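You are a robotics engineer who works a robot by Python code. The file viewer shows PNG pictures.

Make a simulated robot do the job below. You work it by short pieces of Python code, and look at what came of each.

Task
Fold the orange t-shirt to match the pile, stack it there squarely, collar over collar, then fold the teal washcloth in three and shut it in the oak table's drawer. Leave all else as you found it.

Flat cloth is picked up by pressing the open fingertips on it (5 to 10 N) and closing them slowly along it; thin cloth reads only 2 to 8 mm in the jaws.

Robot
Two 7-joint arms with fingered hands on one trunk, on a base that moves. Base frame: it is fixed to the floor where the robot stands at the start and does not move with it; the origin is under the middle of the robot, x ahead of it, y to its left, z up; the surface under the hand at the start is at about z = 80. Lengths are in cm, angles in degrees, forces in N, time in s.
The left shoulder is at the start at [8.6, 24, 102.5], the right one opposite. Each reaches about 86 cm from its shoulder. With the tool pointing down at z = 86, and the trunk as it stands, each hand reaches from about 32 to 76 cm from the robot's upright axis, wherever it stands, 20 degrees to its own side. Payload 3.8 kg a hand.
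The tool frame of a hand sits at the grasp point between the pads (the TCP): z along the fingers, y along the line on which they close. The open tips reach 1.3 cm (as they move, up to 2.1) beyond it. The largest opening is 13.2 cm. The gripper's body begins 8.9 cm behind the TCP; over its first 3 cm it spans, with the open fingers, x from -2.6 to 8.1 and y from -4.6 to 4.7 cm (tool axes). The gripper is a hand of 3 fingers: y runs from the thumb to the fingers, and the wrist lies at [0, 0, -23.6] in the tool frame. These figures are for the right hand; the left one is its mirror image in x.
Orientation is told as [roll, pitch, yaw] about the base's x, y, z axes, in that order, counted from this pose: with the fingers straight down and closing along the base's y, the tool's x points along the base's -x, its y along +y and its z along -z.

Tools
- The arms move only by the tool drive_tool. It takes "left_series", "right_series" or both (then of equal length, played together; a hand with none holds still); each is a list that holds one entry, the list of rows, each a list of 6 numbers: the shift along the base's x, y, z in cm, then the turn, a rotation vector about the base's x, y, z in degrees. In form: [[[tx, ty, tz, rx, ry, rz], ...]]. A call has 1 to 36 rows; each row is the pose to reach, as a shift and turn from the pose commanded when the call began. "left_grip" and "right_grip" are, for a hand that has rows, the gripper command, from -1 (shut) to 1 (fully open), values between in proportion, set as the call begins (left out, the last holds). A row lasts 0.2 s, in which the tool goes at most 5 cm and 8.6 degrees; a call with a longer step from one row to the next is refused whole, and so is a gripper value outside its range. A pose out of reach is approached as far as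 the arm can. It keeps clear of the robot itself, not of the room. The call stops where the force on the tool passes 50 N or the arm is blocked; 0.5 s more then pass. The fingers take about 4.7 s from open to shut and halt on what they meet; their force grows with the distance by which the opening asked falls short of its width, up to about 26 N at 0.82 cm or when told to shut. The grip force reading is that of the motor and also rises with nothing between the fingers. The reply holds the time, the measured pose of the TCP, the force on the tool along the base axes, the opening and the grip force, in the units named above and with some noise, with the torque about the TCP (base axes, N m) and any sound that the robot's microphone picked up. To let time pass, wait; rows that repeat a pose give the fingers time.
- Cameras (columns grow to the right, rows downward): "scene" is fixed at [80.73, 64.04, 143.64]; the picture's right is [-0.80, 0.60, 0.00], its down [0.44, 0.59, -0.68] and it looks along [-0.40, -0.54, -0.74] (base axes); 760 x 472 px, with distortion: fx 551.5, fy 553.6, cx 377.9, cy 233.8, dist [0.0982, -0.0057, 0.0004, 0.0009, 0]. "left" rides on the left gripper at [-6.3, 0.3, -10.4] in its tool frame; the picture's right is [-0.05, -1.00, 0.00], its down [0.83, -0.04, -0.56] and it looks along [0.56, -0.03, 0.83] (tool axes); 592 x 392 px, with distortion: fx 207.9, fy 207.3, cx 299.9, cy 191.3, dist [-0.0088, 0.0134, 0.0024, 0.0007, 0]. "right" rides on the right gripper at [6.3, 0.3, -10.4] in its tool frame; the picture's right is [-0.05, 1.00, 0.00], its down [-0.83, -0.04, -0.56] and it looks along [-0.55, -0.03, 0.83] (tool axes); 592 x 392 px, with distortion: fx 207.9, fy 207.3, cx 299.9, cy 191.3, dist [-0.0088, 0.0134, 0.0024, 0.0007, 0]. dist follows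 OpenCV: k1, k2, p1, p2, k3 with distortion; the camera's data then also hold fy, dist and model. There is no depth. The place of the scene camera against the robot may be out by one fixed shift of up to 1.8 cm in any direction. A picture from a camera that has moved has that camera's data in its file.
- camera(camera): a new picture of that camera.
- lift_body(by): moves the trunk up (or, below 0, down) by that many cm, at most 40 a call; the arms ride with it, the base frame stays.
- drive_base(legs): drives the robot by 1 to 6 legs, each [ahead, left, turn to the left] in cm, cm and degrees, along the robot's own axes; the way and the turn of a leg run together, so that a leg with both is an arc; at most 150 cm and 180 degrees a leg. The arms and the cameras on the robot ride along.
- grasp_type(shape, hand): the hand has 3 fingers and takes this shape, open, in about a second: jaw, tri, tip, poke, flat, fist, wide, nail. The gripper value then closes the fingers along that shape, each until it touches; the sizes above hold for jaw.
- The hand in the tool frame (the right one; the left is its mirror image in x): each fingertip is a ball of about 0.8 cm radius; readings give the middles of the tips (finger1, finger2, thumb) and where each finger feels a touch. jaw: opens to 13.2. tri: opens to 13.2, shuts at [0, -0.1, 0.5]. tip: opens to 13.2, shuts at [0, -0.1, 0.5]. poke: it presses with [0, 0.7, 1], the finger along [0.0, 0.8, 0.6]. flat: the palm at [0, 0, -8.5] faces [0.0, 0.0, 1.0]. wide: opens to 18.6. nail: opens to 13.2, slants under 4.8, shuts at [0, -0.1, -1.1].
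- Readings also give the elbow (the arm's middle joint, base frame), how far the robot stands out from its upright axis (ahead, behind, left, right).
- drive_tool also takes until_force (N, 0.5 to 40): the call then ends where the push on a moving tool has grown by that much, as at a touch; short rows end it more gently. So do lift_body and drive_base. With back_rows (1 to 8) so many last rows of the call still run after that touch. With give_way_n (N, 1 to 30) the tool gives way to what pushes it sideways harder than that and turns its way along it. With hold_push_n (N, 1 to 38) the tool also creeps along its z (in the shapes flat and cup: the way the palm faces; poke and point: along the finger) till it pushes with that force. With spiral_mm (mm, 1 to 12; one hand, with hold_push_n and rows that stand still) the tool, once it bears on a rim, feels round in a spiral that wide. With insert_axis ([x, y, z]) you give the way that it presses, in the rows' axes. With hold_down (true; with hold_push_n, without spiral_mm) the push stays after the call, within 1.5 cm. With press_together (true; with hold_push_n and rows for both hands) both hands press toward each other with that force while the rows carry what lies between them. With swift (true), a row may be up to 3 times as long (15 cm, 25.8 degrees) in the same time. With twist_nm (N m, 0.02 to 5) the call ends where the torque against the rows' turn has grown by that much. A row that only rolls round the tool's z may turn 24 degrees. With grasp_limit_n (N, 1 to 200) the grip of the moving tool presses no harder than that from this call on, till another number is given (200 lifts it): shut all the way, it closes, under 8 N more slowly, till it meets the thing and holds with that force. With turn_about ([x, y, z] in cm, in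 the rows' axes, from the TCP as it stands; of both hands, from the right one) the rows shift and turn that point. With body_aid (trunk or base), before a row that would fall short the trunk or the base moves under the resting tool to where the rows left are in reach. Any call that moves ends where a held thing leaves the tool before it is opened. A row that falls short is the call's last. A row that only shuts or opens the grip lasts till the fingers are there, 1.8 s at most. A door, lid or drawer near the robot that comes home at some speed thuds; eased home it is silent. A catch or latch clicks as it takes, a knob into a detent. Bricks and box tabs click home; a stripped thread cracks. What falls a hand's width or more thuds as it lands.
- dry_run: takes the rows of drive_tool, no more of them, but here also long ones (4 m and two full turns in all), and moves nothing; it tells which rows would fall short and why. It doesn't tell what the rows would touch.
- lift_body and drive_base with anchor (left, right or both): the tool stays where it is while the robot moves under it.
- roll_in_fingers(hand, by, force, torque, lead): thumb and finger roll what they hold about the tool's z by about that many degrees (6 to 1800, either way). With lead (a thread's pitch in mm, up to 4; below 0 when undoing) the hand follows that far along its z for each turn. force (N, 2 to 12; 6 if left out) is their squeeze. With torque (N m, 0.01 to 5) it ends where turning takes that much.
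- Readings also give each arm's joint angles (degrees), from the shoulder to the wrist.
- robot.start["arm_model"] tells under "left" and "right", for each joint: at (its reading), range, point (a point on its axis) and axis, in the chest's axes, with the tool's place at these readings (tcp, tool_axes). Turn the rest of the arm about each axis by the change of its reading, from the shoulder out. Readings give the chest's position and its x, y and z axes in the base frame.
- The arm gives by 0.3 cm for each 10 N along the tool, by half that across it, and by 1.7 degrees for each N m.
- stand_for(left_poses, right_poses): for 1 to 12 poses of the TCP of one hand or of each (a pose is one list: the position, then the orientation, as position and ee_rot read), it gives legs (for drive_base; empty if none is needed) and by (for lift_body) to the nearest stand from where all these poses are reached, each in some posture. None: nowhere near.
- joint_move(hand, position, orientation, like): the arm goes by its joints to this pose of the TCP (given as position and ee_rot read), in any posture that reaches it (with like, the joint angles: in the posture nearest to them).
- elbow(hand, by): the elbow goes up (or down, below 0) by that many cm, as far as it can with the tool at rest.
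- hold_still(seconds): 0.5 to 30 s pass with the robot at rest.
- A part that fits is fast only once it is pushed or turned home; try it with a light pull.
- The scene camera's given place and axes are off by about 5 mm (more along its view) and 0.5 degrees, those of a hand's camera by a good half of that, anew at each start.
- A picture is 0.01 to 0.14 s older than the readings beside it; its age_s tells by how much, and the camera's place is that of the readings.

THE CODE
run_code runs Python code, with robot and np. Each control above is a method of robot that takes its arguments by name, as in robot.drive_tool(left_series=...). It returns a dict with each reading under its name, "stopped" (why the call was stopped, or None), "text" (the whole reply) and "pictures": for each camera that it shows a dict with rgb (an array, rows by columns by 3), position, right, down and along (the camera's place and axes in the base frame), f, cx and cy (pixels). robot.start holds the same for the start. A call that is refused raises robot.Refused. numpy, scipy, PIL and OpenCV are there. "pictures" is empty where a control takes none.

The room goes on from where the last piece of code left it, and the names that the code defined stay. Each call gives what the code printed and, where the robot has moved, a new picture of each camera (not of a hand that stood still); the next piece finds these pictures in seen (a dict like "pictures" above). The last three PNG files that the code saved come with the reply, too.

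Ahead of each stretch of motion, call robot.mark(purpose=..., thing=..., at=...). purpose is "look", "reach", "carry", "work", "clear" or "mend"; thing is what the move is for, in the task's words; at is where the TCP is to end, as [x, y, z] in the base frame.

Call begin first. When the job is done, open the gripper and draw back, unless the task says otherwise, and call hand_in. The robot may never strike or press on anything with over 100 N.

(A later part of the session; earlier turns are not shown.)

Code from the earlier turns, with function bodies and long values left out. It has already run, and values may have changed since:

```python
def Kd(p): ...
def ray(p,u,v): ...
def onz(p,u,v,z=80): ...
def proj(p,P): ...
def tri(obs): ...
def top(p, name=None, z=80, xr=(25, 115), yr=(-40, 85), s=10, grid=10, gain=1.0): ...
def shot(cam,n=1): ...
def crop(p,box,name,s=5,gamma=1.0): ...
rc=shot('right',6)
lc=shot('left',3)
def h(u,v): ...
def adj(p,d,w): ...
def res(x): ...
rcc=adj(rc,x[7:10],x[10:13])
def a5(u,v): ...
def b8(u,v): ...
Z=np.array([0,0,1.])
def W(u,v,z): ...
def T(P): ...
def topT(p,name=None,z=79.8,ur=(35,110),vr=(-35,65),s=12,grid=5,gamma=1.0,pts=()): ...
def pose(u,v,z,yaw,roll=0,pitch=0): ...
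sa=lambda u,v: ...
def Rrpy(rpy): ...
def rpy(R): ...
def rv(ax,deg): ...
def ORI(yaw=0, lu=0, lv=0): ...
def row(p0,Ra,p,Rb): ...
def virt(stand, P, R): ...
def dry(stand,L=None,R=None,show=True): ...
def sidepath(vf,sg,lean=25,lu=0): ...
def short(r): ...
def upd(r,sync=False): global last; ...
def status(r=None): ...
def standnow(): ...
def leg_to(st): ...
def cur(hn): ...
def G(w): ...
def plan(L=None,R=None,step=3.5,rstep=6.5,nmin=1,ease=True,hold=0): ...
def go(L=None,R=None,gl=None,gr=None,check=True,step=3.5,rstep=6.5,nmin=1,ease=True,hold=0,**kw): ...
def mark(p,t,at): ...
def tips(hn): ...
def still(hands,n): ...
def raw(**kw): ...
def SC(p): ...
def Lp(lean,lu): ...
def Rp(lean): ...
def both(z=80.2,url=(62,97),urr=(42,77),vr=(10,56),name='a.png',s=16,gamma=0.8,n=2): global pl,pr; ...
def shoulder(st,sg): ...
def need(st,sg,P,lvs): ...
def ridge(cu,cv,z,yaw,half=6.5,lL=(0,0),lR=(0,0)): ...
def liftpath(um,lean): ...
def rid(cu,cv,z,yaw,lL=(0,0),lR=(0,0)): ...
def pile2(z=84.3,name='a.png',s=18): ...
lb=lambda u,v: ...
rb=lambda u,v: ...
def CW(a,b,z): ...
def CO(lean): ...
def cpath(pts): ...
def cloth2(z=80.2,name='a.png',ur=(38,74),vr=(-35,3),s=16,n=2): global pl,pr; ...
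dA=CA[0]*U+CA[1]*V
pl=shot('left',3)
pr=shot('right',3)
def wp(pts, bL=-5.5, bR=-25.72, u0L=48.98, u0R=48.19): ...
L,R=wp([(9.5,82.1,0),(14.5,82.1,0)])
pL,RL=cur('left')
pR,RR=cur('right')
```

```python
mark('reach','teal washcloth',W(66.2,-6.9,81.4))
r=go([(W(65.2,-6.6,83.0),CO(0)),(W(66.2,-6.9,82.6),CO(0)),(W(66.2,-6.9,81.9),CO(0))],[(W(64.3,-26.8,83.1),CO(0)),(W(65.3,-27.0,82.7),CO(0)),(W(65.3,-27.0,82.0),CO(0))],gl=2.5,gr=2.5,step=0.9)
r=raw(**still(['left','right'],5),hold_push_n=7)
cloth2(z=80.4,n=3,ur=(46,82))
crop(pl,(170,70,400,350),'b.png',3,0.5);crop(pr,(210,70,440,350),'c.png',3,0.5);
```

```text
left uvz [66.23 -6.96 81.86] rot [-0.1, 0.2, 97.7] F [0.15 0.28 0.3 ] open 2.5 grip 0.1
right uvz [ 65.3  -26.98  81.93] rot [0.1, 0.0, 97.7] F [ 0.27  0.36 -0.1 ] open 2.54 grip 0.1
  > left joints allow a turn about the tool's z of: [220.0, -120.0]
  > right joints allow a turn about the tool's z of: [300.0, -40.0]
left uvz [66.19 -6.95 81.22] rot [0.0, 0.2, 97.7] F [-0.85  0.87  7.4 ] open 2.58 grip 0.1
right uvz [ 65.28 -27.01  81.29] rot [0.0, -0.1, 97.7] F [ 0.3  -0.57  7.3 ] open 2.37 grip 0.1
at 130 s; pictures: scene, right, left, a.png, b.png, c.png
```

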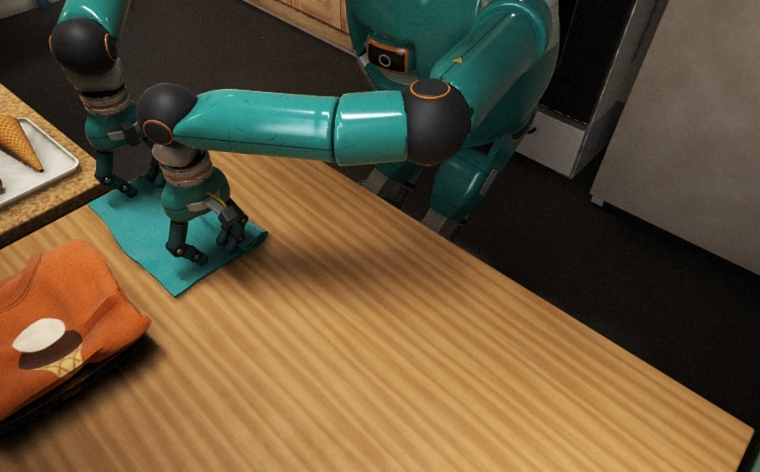

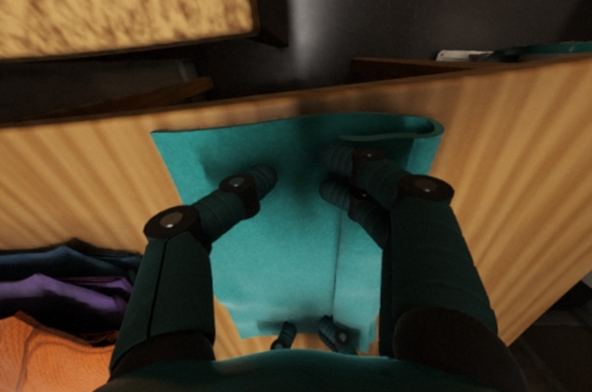

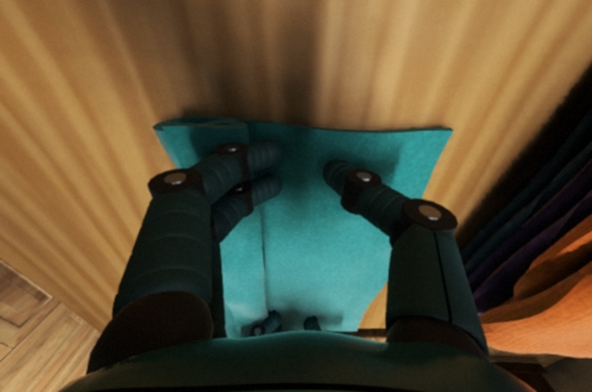

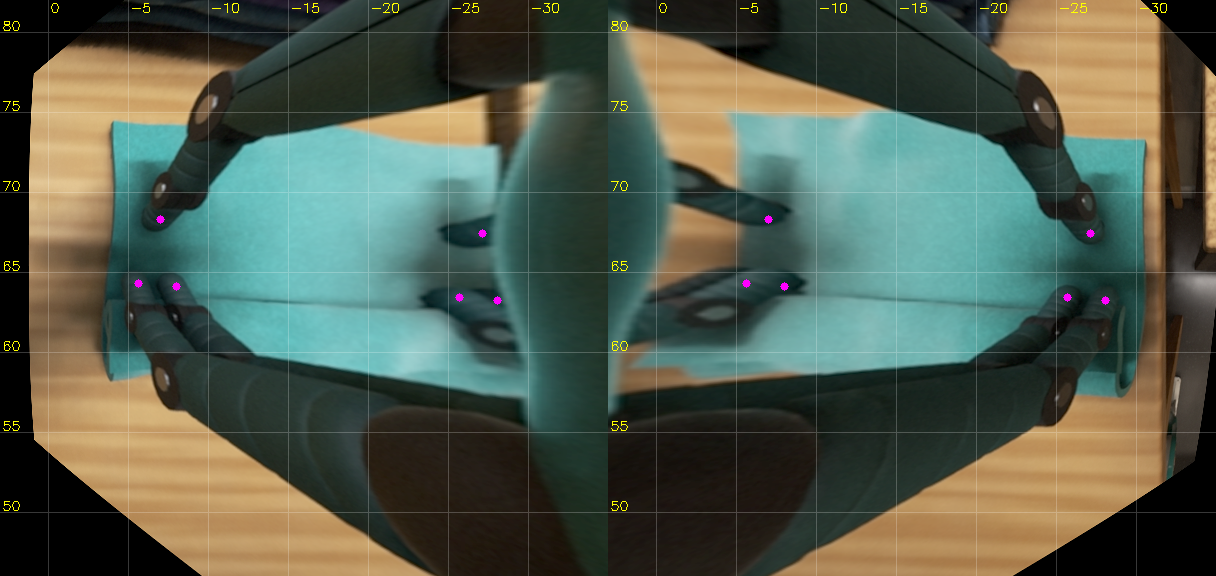

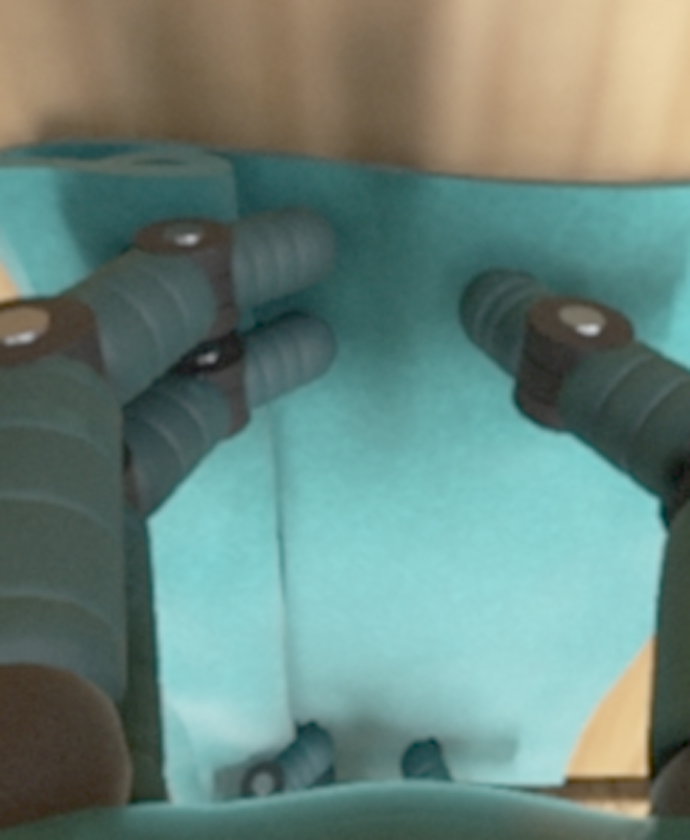

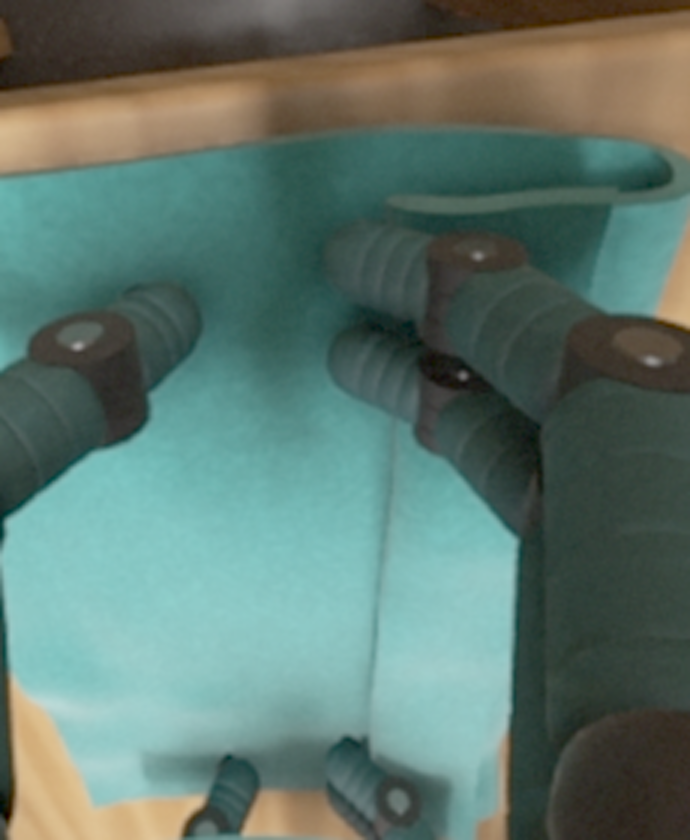

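```python
mark('work','teal washcloth',W(48,-3,100))
r=raw(**still(['left','right'],7),hold_push_n=7,left_grip=-1,right_grip=-1)
HW=10.07
def wr(cu,cv,z,yaw=-2.6,lean=0):
    b=np.array([-np.sin(np.radians(yaw)),np.cos(np.radians(yaw))])*HW
    Q=rv(Z,yaw-0.4)@ORI(90,lean,0)
    return (W(cu+b[0],cv+b[1],z),Q),(W(cu-b[0],cv-b[1],z+0.08),Q)
def gow(seq,**k): return go([a for a,b in seq],[b for a,b in seq],**k)
r=gow([wr(65.3,-17,84),wr(62.5,-16.6,88)],step=1.6)
pl=shot('left',2);pr=shot('right',2)
crop(pl,(170,50,420,350),'b.png',2.5,0.5);crop(pr,(190,50,440,350),'c.png',2.5,0.5);
```

```text
left uvz [66.18 -7.01 81.32] rot [-0.3, 0.3, 97.6] F [-0.35 -0.24  6.9 ] open 0.0 grip 25.9
right uvz [ 65.29 -26.88  81.35] rot [-0.1, -0.2, 97.8] F [-0.54  0.92  6.3 ] open 0.0 grip 25.9
left uvz [63.   -6.52 87.58] rot [0.0, 0.1, 97.6] F [-0.16 -3.02  0.1 ] open 0.0 grip 25.8
right uvz [ 61.97 -26.71  87.66] rot [0.0, -0.2, 97.7] F [0.85 3.4  0.1 ] open 0.0 grip 26.1
  > left joints allow a turn about the tool's z of: [230.0, -110.0]
  > right joints allow a turn about the tool's z of: [300.0, -50.0]
at 135 s; pictures: scene, right, left, b.png, c.png
```

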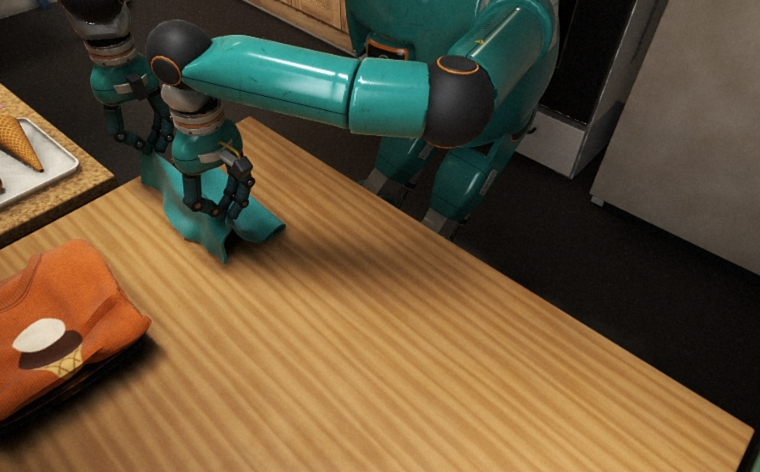

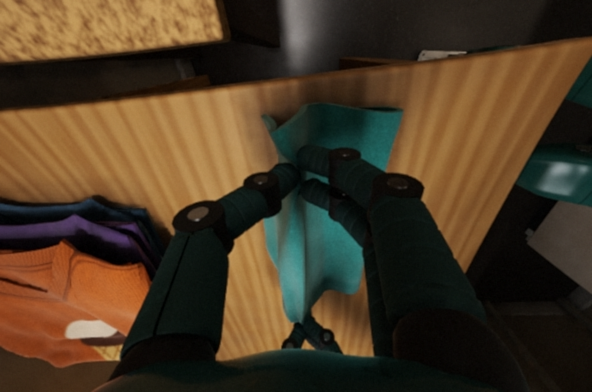

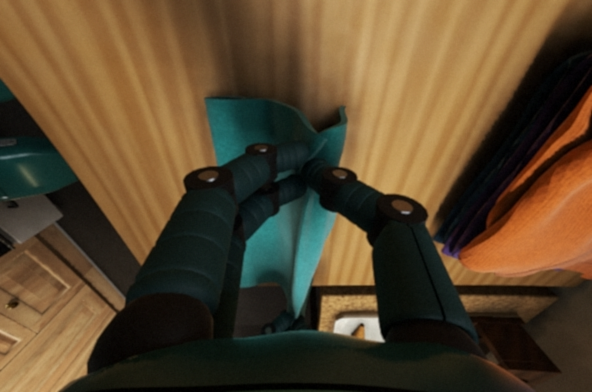

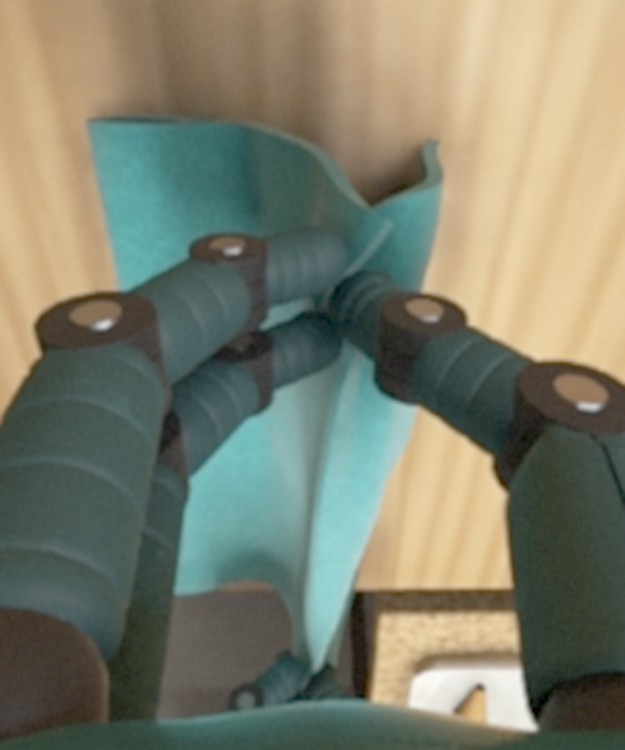

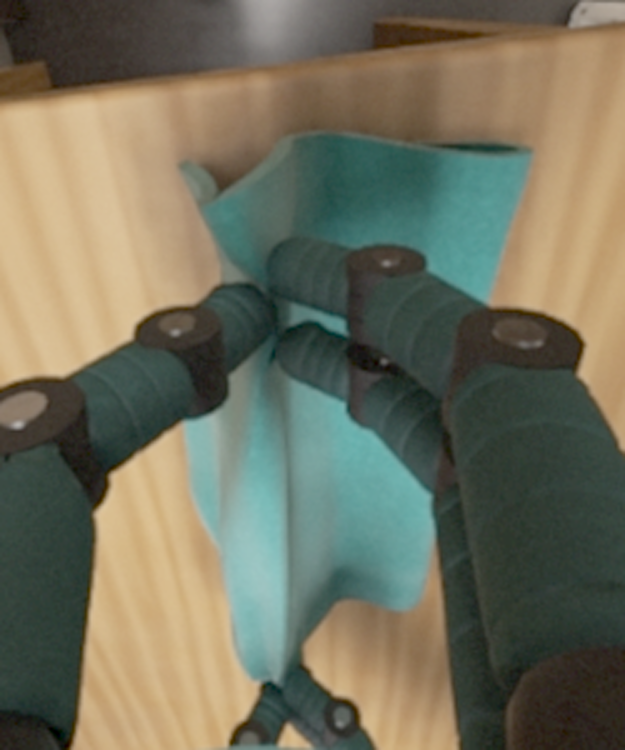

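```python
HW=9.97
r=gow([wr(55.5,-14.5,94.5),wr(48,-12.5,99.3),wr(44,-12,99.8)],step=2.2)
pl=shot('left',3);pr=shot('right',3);ps=shot('scene',3)
crop(pl,(170,30,420,350),'b.png',2.5,0.5);crop(pr,(190,30,440,350),'c.png',2.5,0.5);crop(ps,(190,0,420,230),'a.png',4,0.6);
```

```text
left uvz [44.41 -2.02 99.78] rot [0.1, -0.1, 97.8] F [-0.07 -2.53 -0.1 ] open 0.0 grip 26.3
right uvz [ 43.58 -22.    99.9 ] rot [-0.1, 0.3, 97.6] F [ 0.61  3.24 -0.2 ] open 0.0 grip 26.2
  > left joints allow a turn about the tool's z of: [260.0, -90.0]
  > right joints allow a turn about the tool's z of: [270.0, -90.0]
at 141 s; pictures: scene, right, left, b.png, c.png, a.png
```

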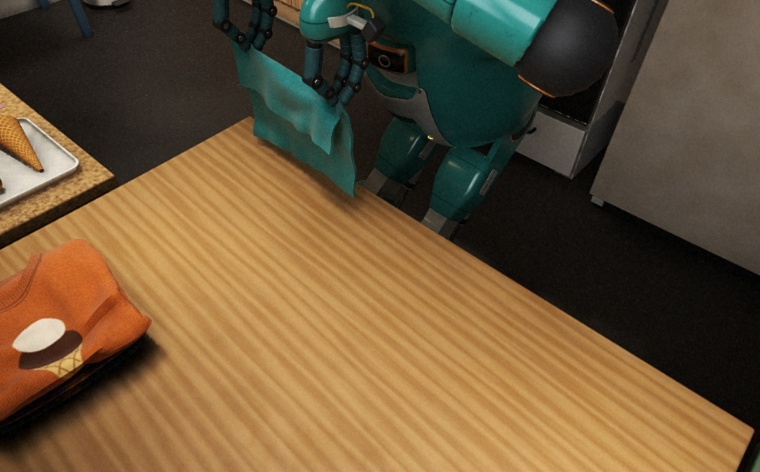

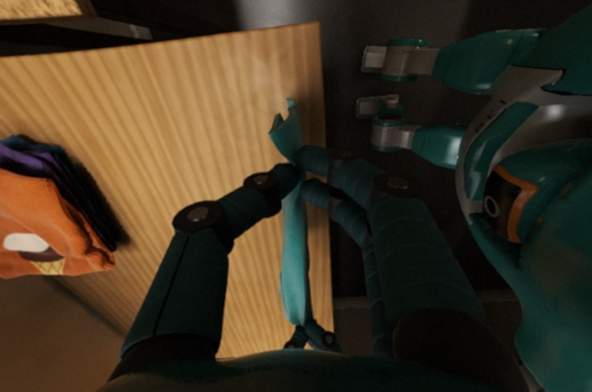

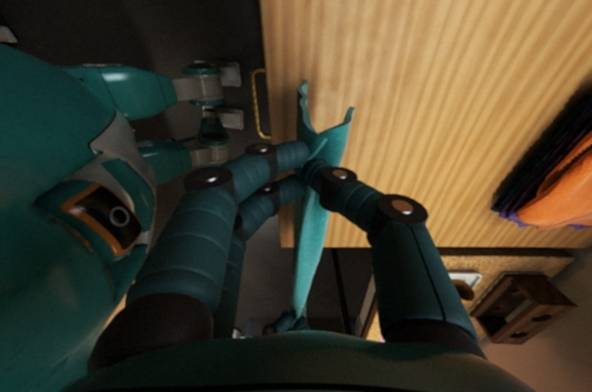

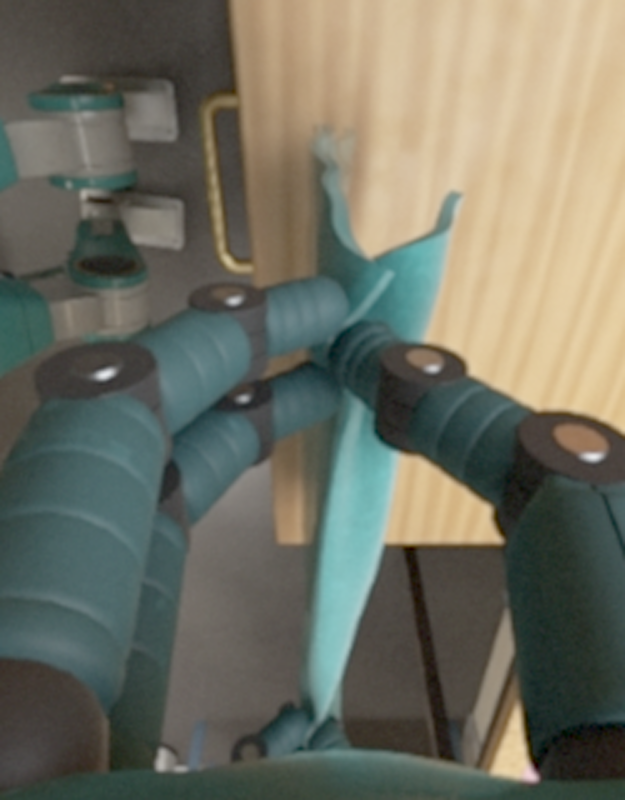

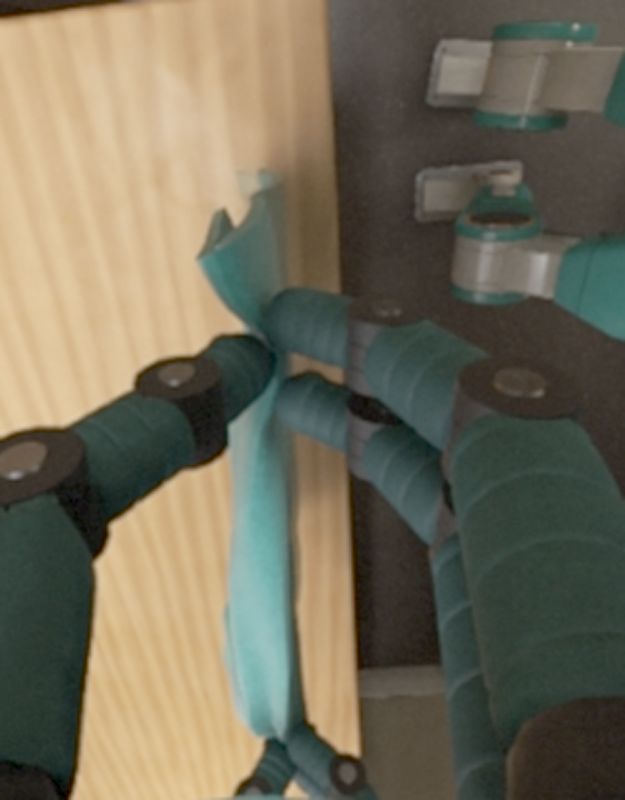

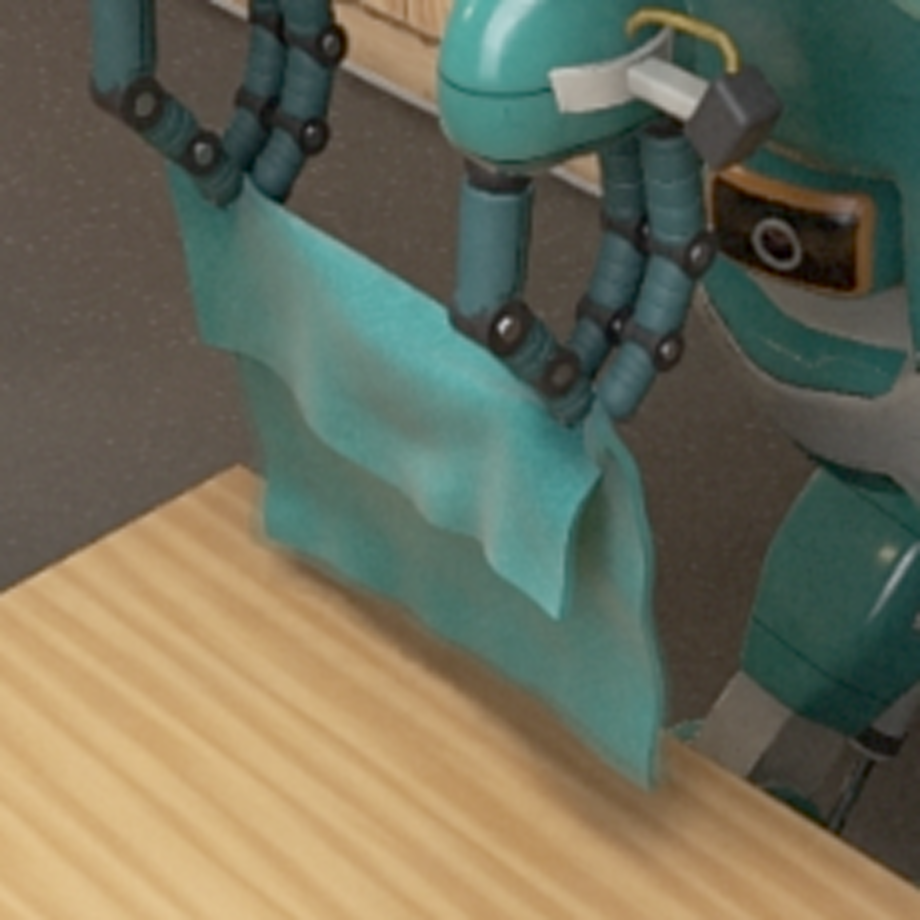

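```python
hand_obs=[(pl,255,72),(pl,259,136)]
pl_h=pl
HW=9.78
mark('work','teal washcloth',W(63.3,-2,82.3))
r=gow([wr(43.6,-12,98.2,-2),wr(46.8,-12,94.4,-1,2),wr(51.8,-12,89.4,0,6),wr(53.8,-12,87.6,0,8),wr(56.8,-12,85.4,0,11),wr(59.8,-12,83.7,0,14),wr(62.3,-12,82.6,0,16),wr(63.3,-12,82.4,0,16)],step=1.5)
cloth2(z=80.4,n=3,ur=(38,74),vr=(-30,8))
crop(pl,(150,70,400,350),'b.png',3,0.5);crop(pr,(210,70,460,350),'c.png',3,0.5);
```

```text
left uvz [63.38 -2.18 82.38] rot [16.0, -0.5, 100.3] F [0.  0.  0.4] open 0.0 grip 25.7
right uvz [ 63.28 -21.78  82.41] rot [15.8, 0.2, 100.3] F [-0.12  0.43 -0.1 ] open 0.0 grip 25.7
  > left joints allow a turn about the tool's z of: [220.0, -130.0]
  > right joints allow a turn about the tool's z of: [320.0, -30.0]
at 146 s; pictures: scene, right, left, a.png, b.png, c.png
```

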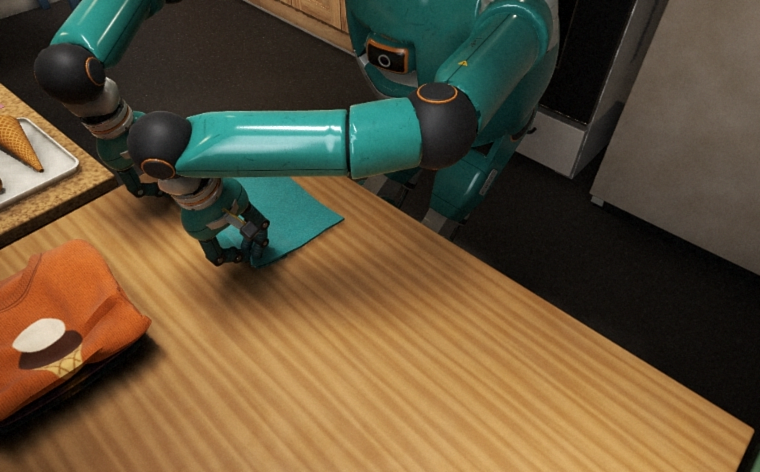

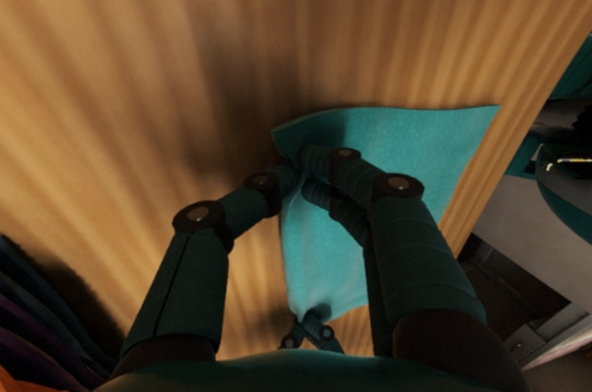

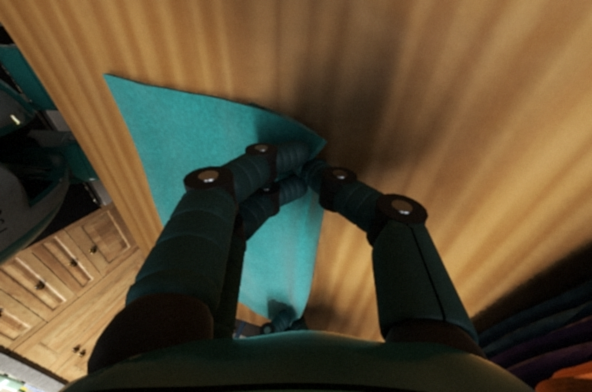

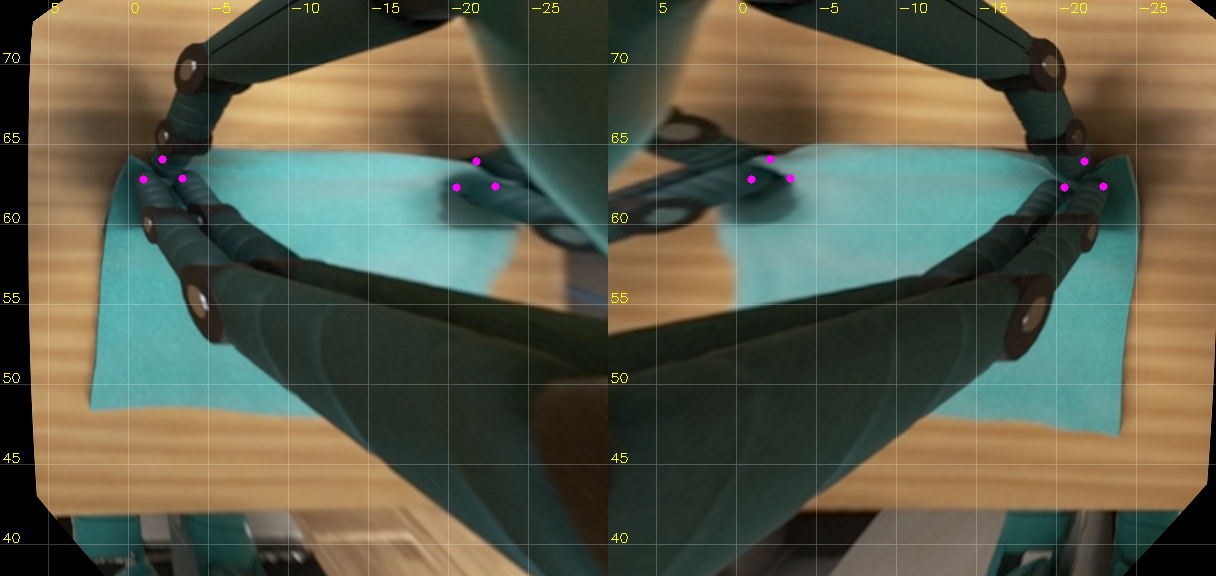

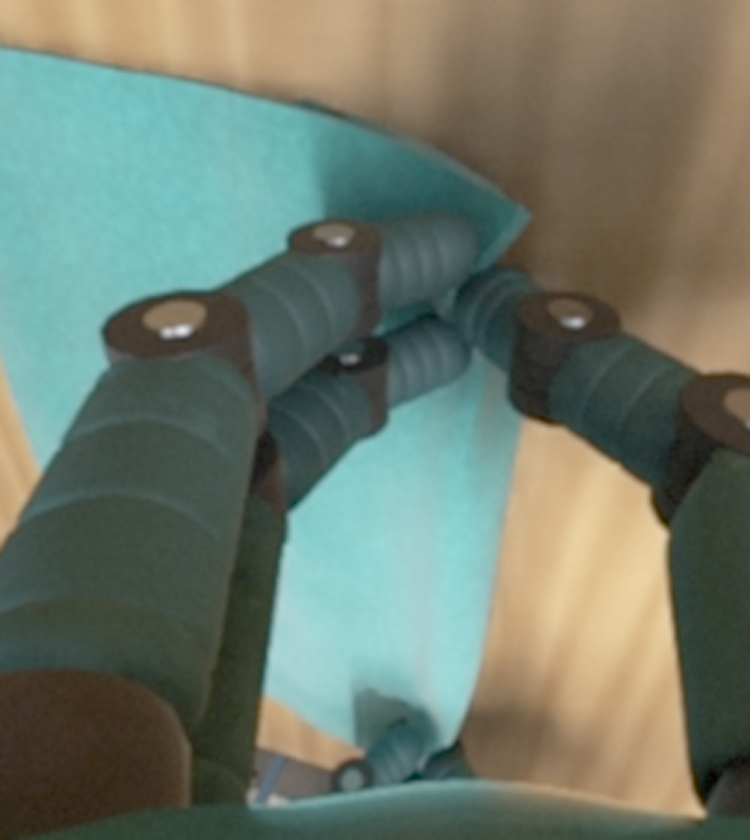

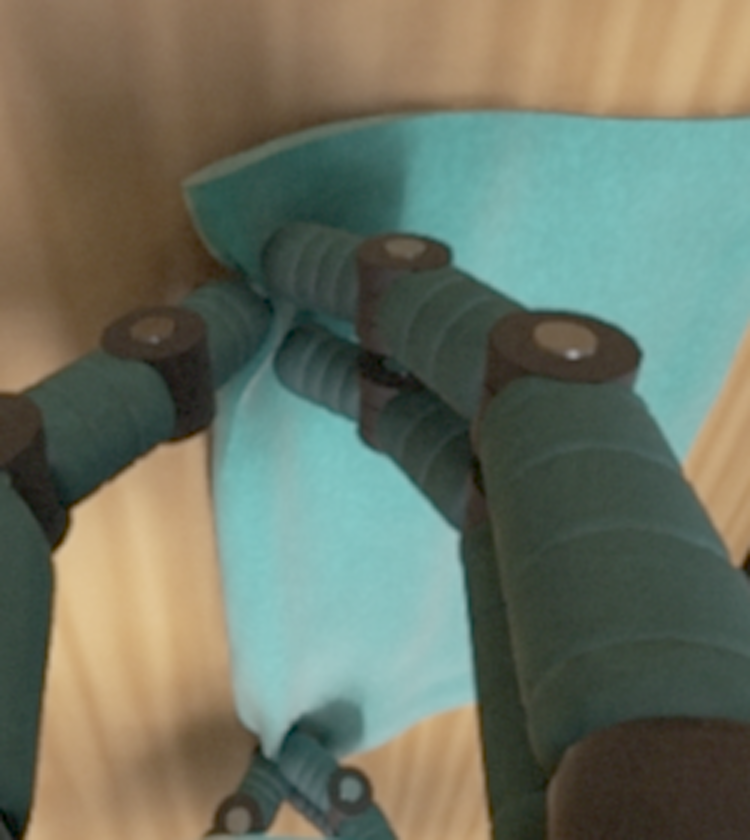

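```python
mark('clear','teal washcloth',W(63,-2,90))
r=gow([wr(65.9,-12,83.4,0,14)],gl=4.4,gr=4.4,nmin=8,ease=False)
r=gow([wr(65.5,-12,87,0,8),wr(58,-12,92,0,0)],step=2.5)
cloth2(z=80.2,n=3,ur=(38,74),vr=(-30,8))
crop(pl_h,(235,50,295,150),'b.png',8,0.6);crop(rc,(270,0,400,60),'c.png',8,0.6);
```

```text
left uvz [65.86 -2.21 83.46] rot [14.3, 0.0, 100.4] F [0.15 0.28 0.  ] open 4.58 grip 0.1
right uvz [ 65.99 -21.83  83.51] rot [14.1, -0.2, 100.2] F [ 0.17  0.37 -0.1 ] open 4.58 grip 0.1
  > left joints allow a turn about the tool's z of: [210.0, -130.0]
  > right joints allow a turn about the tool's z of: [320.0, -20.0]
left uvz [57.98 -2.23 91.98] rot [-0.3, 0.2, 100.3] F [ 0.15  0.28 -0.1 ] open 4.58 grip 0.1
right uvz [ 57.97 -21.79  92.11] rot [0.0, 0.0, 100.2] F [ 0.2  -0.04 -0.5 ] open 4.58 grip 0.0
  > left joints allow a turn about the tool's z of: [240.0, -110.0]
  > right joints allow a turn about the tool's z of: [310.0, -50.0]
at 150 s; pictures: scene, right, left, a.png, b.png, c.png
```

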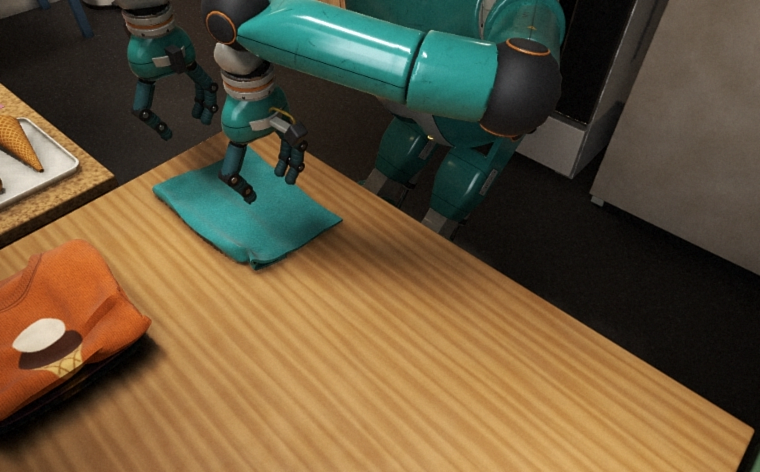

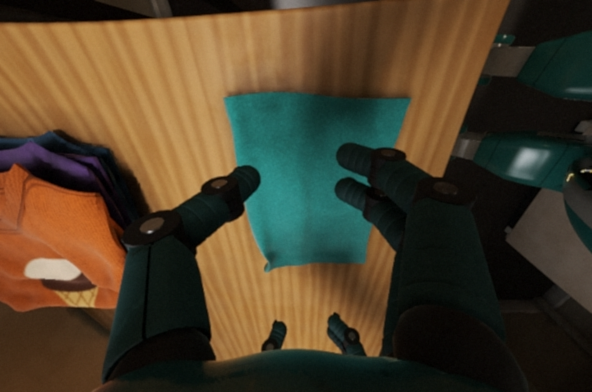

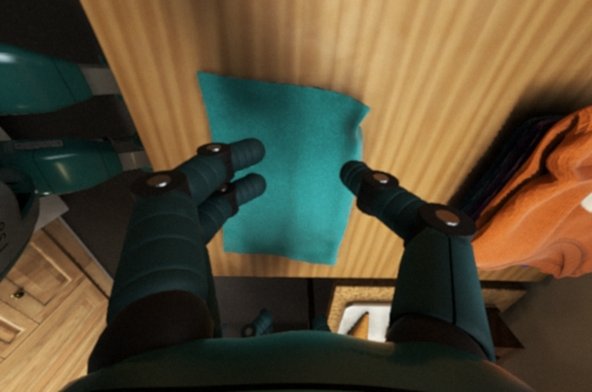

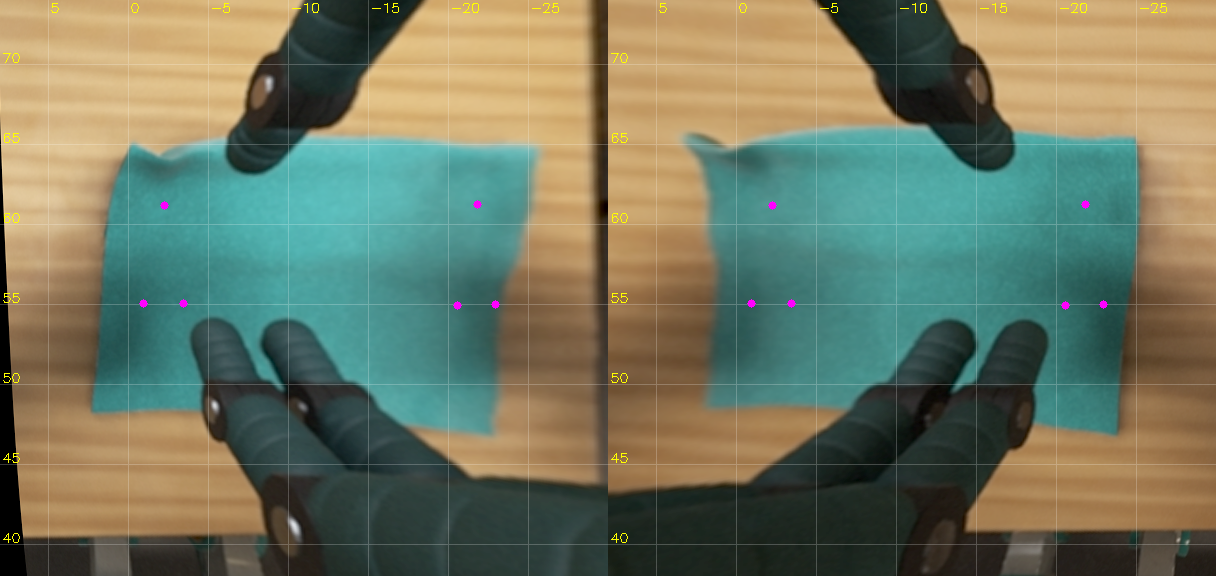

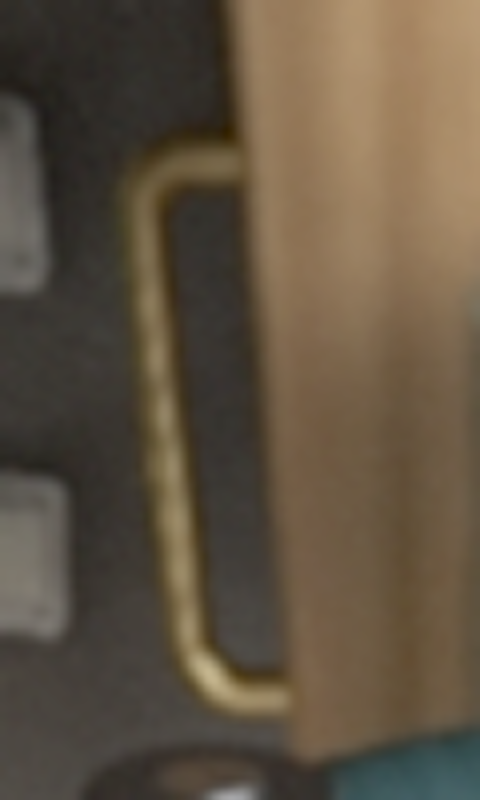

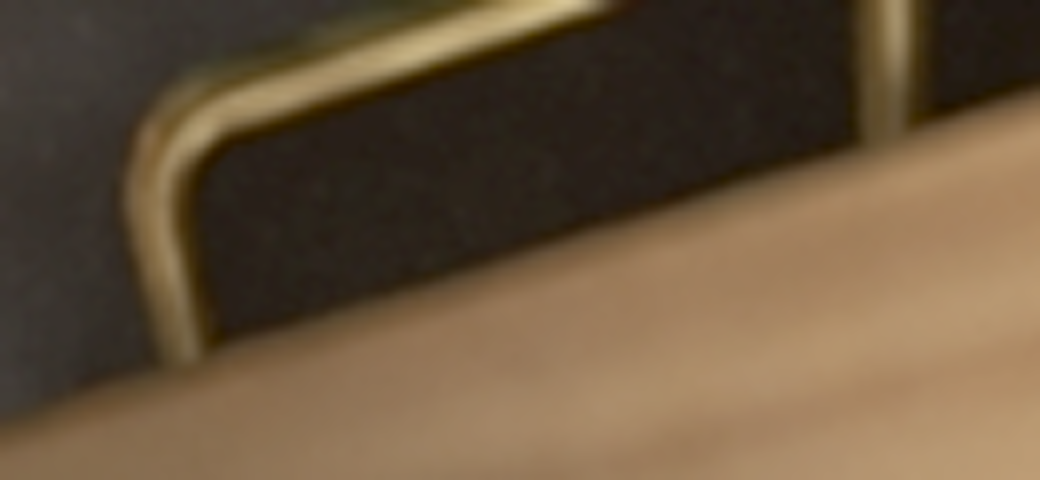

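```python
X,e=tri([(pl_h,260.2,135.5),(rcc,290.4,17.3)]);print('-v corner',T(X),e)
for z in(70,71,72,73,74):
    print(z,'L',T(onz(pl_h,253.5,72,z)),T(onz(pl_h,260.2,135.5,z)),'mid',T(onz(pl_h,255.3,102,z)),'R',T(onz(rcc,290.4,17.3,z)),T(onz(rcc,381,8,z)),'start L',T(onz(lc,540,122,z)))
```

```text
-v corner [36.65 -8.75 71.  ] [0.01, 0.01]
70 L [36.44  1.9  70.  ] [36.44 -9.09 70.  ] mid [36.19 -2.86 70.  ] R [36.54 -8.76 70.  ] [38.45  2.54 70.  ] start L [35.83 -6.99 70.  ]
71 L [36.64  1.96 71.  ] [36.64 -8.75 71.  ] mid [36.4  -2.68 71.  ] R [36.66 -8.76 71.  ] [38.52  2.22 71.  ] start L [36.25 -5.94 71.  ]
72 L [36.84  2.02 72.  ] [36.84 -8.42 72.  ] mid [36.6 -2.5 72. ] R [36.79 -8.75 72.  ] [38.59  1.89 72.  ] start L [36.67 -4.88 72.  ]
73 L [37.04  2.08 73.  ] [37.04 -8.08 73.  ] mid [36.81 -2.32 73.  ] R [36.91 -8.75 73.  ] [38.65  1.57 73.  ] start L [37.09 -3.83 73.  ]
74 L [37.24  2.15 74.  ] [37.24 -7.75 74.  ] mid [37.01 -2.14 74.  ] R [37.03 -8.74 74.  ] [38.72  1.25 74.  ] start L [37.51 -2.78 74.  ]
at 150 s; pictures: none, as the robot has not moved
```

```python
def hpath(yaw,lean,pull=22,lv=0):
    Q=ORI(yaw,-lean,lv)
    return [(W(34,-3.4,84),ORI(yaw,-lean*0.6,lv)),(W(32,-3.4,75),Q),(W(36.9,-3.4,70.6),Q),(W(30,-3.4,70.6),Q),(W(22,-3.4,70.6),Q),(W(36.9-pull,-3.4,70.6),Q)]
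for st in[(-14,-16,0),(-20,-16,0),(-24,-16,0),(-28,-16,0),(-20,-12,-15),(-24,-12,-10),(-14,-12,-30)]:
  for lean in(40,60):
    print(st,lean,short(dry(st,hpath(90,lean),None,False)))
for st in[(-8,-8,0),(-11,-8,0),(-13,-8,0)]:
    HW=9.8
    seq=[wr(56.2,-11.5,85,-2),wr(56.2,-11.5,81.3,-2),wr(56,-11.5,91,-2),wr(30,-3.4,90,0),wr(25,-3.4,75,0),wr(33,-3.4,68.5,0,5),wr(33,-3.4,85,0)]
    print(st,short(dry(st,[a for a,b in seq],[b for a,b in seq],False)))
```

```text
(-14, -16, 0) 40 left: row 5, 6 (row 5: joint 4 at its end (1 is at the shoulder); short by 4.6 cm and 0.0 degrees; the last pose is in reach with the trunk moved by 10.0 cm
(-14, -16, 0) 60 left: row 5, 6 (row 5: joint 4, 6, 7 at its end (1 is at the shoulder); short by 2.7 cm and 0.0 degrees; the last pose is in reach with the trunk moved by 5.0 cm
(-20, -16, 0) 40 left: row 6 (row 6: joint 4 at its end (1 is at the shoulder); short by 5.6 cm and 0.0 degrees; the last pose is in reach with the trunk moved by 5.0 cm
(-20, -16, 0) 60 left: row 6 (row 6: joint 4, 6, 7 at its end (1 is at the shoulder); short by 3.7 cm and 0.0 degrees; the last pose is in reach with the trunk moved by 5.0 cm
(-24, -16, 0) 40 left: row 6 (row 6: joint 4 at its end (1 is at the shoulder); short by 2.2 cm and 0.0 degrees; the last pose is in reach with the trunk moved by 5.0 cm
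(-24, -16, 0) 60 OK
(-28, -16, 0) 40 OK
(-28, -16, 0) 60 OK
(-20, -12, -15) 40 left: row 5, 6 (row 5: joint 3, 4, 7 at its end (1 is at the shoulder); short by 3.1 cm and 0.0 degrees; the last pose is in reach with the trunk moved by 5.0 cm
(-20, -12, -15) 60 left: row 5, 6 (row 5: joint 6, 7 at its end (1 is at the shoulder); short by 2.2 cm and 0.0 degrees; the last pose is in reach with the trunk moved by 5.0 cm
(-24, -12, -10) 40 left: row 6 (row 6: joint 4 at its end (1 is at the shoulder); short by 4.6 cm and 0.0 degrees; the last pose is in reach with the trunk moved by 5.0 cm
(-24, -12, -10) 60 left: row 6 (row 6: joint 6, 7 at its end (1 is at the shoulder); short by 3.3 cm and 0.0 degrees
(-14, -12, -30) 40 left: row 1, 2, 3, 4, 5, 6 (row 1: joint 4 at its end (1 is at the shoulder); short by 5.3 cm and 8.0 degrees; the last pose is in reach with the trunk moved by 10.0 cm
(-14, -12, -30) 60 left: row 1, 2, 3, 4, 5, 6 (row 1: joint 4 at its end (1 is at the shoulder); short by 8.1 cm and 16.0 degrees; the last pose is in reach with the trunk moved by 10.0 cm
(-8, -8, 0) OK
(-11, -8, 0) OK
(-13, -8, 0) left: row 1, 2, 3 (row 1: the arm is stretched; short by 0.4 cm and 0.0 degrees
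at 150 s; pictures: scene
```

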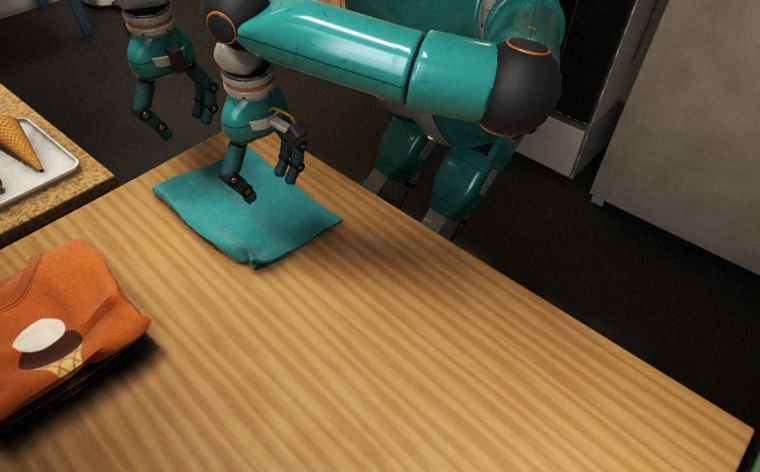

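```python
for st in[(-28,-8,0),(-28,-10,0),(-29,-9,0)]:
    print(st,short(dry(st,hpath(90,52,23),None,False)))
```

```text
(-28, -8, 0) OK
(-28, -10, 0) OK
(-29, -9, 0) OK
at 150 s; pictures: scene
```

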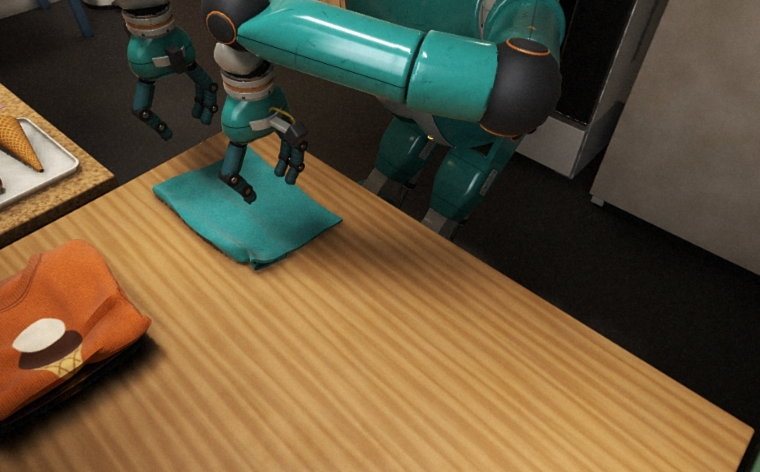

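```python
mark('reach','oak table drawer',W(36.9,-3.4,70.6))
lg=leg_to((-28,-9,0));print(lg)
r=upd(robot.drive_base(legs=[lg]),True);status(r);print(standnow())
pl=shot('left',4);pr=shot('right',4)
crop(pl,(300,0,592,300),'a.png',3,0.55);crop(pr,(0,0,300,330),'b.png',3,0.55);
```

```text
[-33.47674135897768, 3.5951444328150983, 4.3999999999999995]
left uvz [23.81  6.82 91.96] rot [-0.2, 0.2, 104.7] F [-0.12  0.43  0.4 ] open 4.58 grip 0.1
right uvz [ 25.27 -12.62  92.08] rot [0.1, 0.0, 104.7] F [ 0.27  0.36 -0.1 ] open 4.58 grip 0.1
[-28.78  -8.7    0.3 ]
at 153 s; pictures: scene, right, left, a.png, b.png
```

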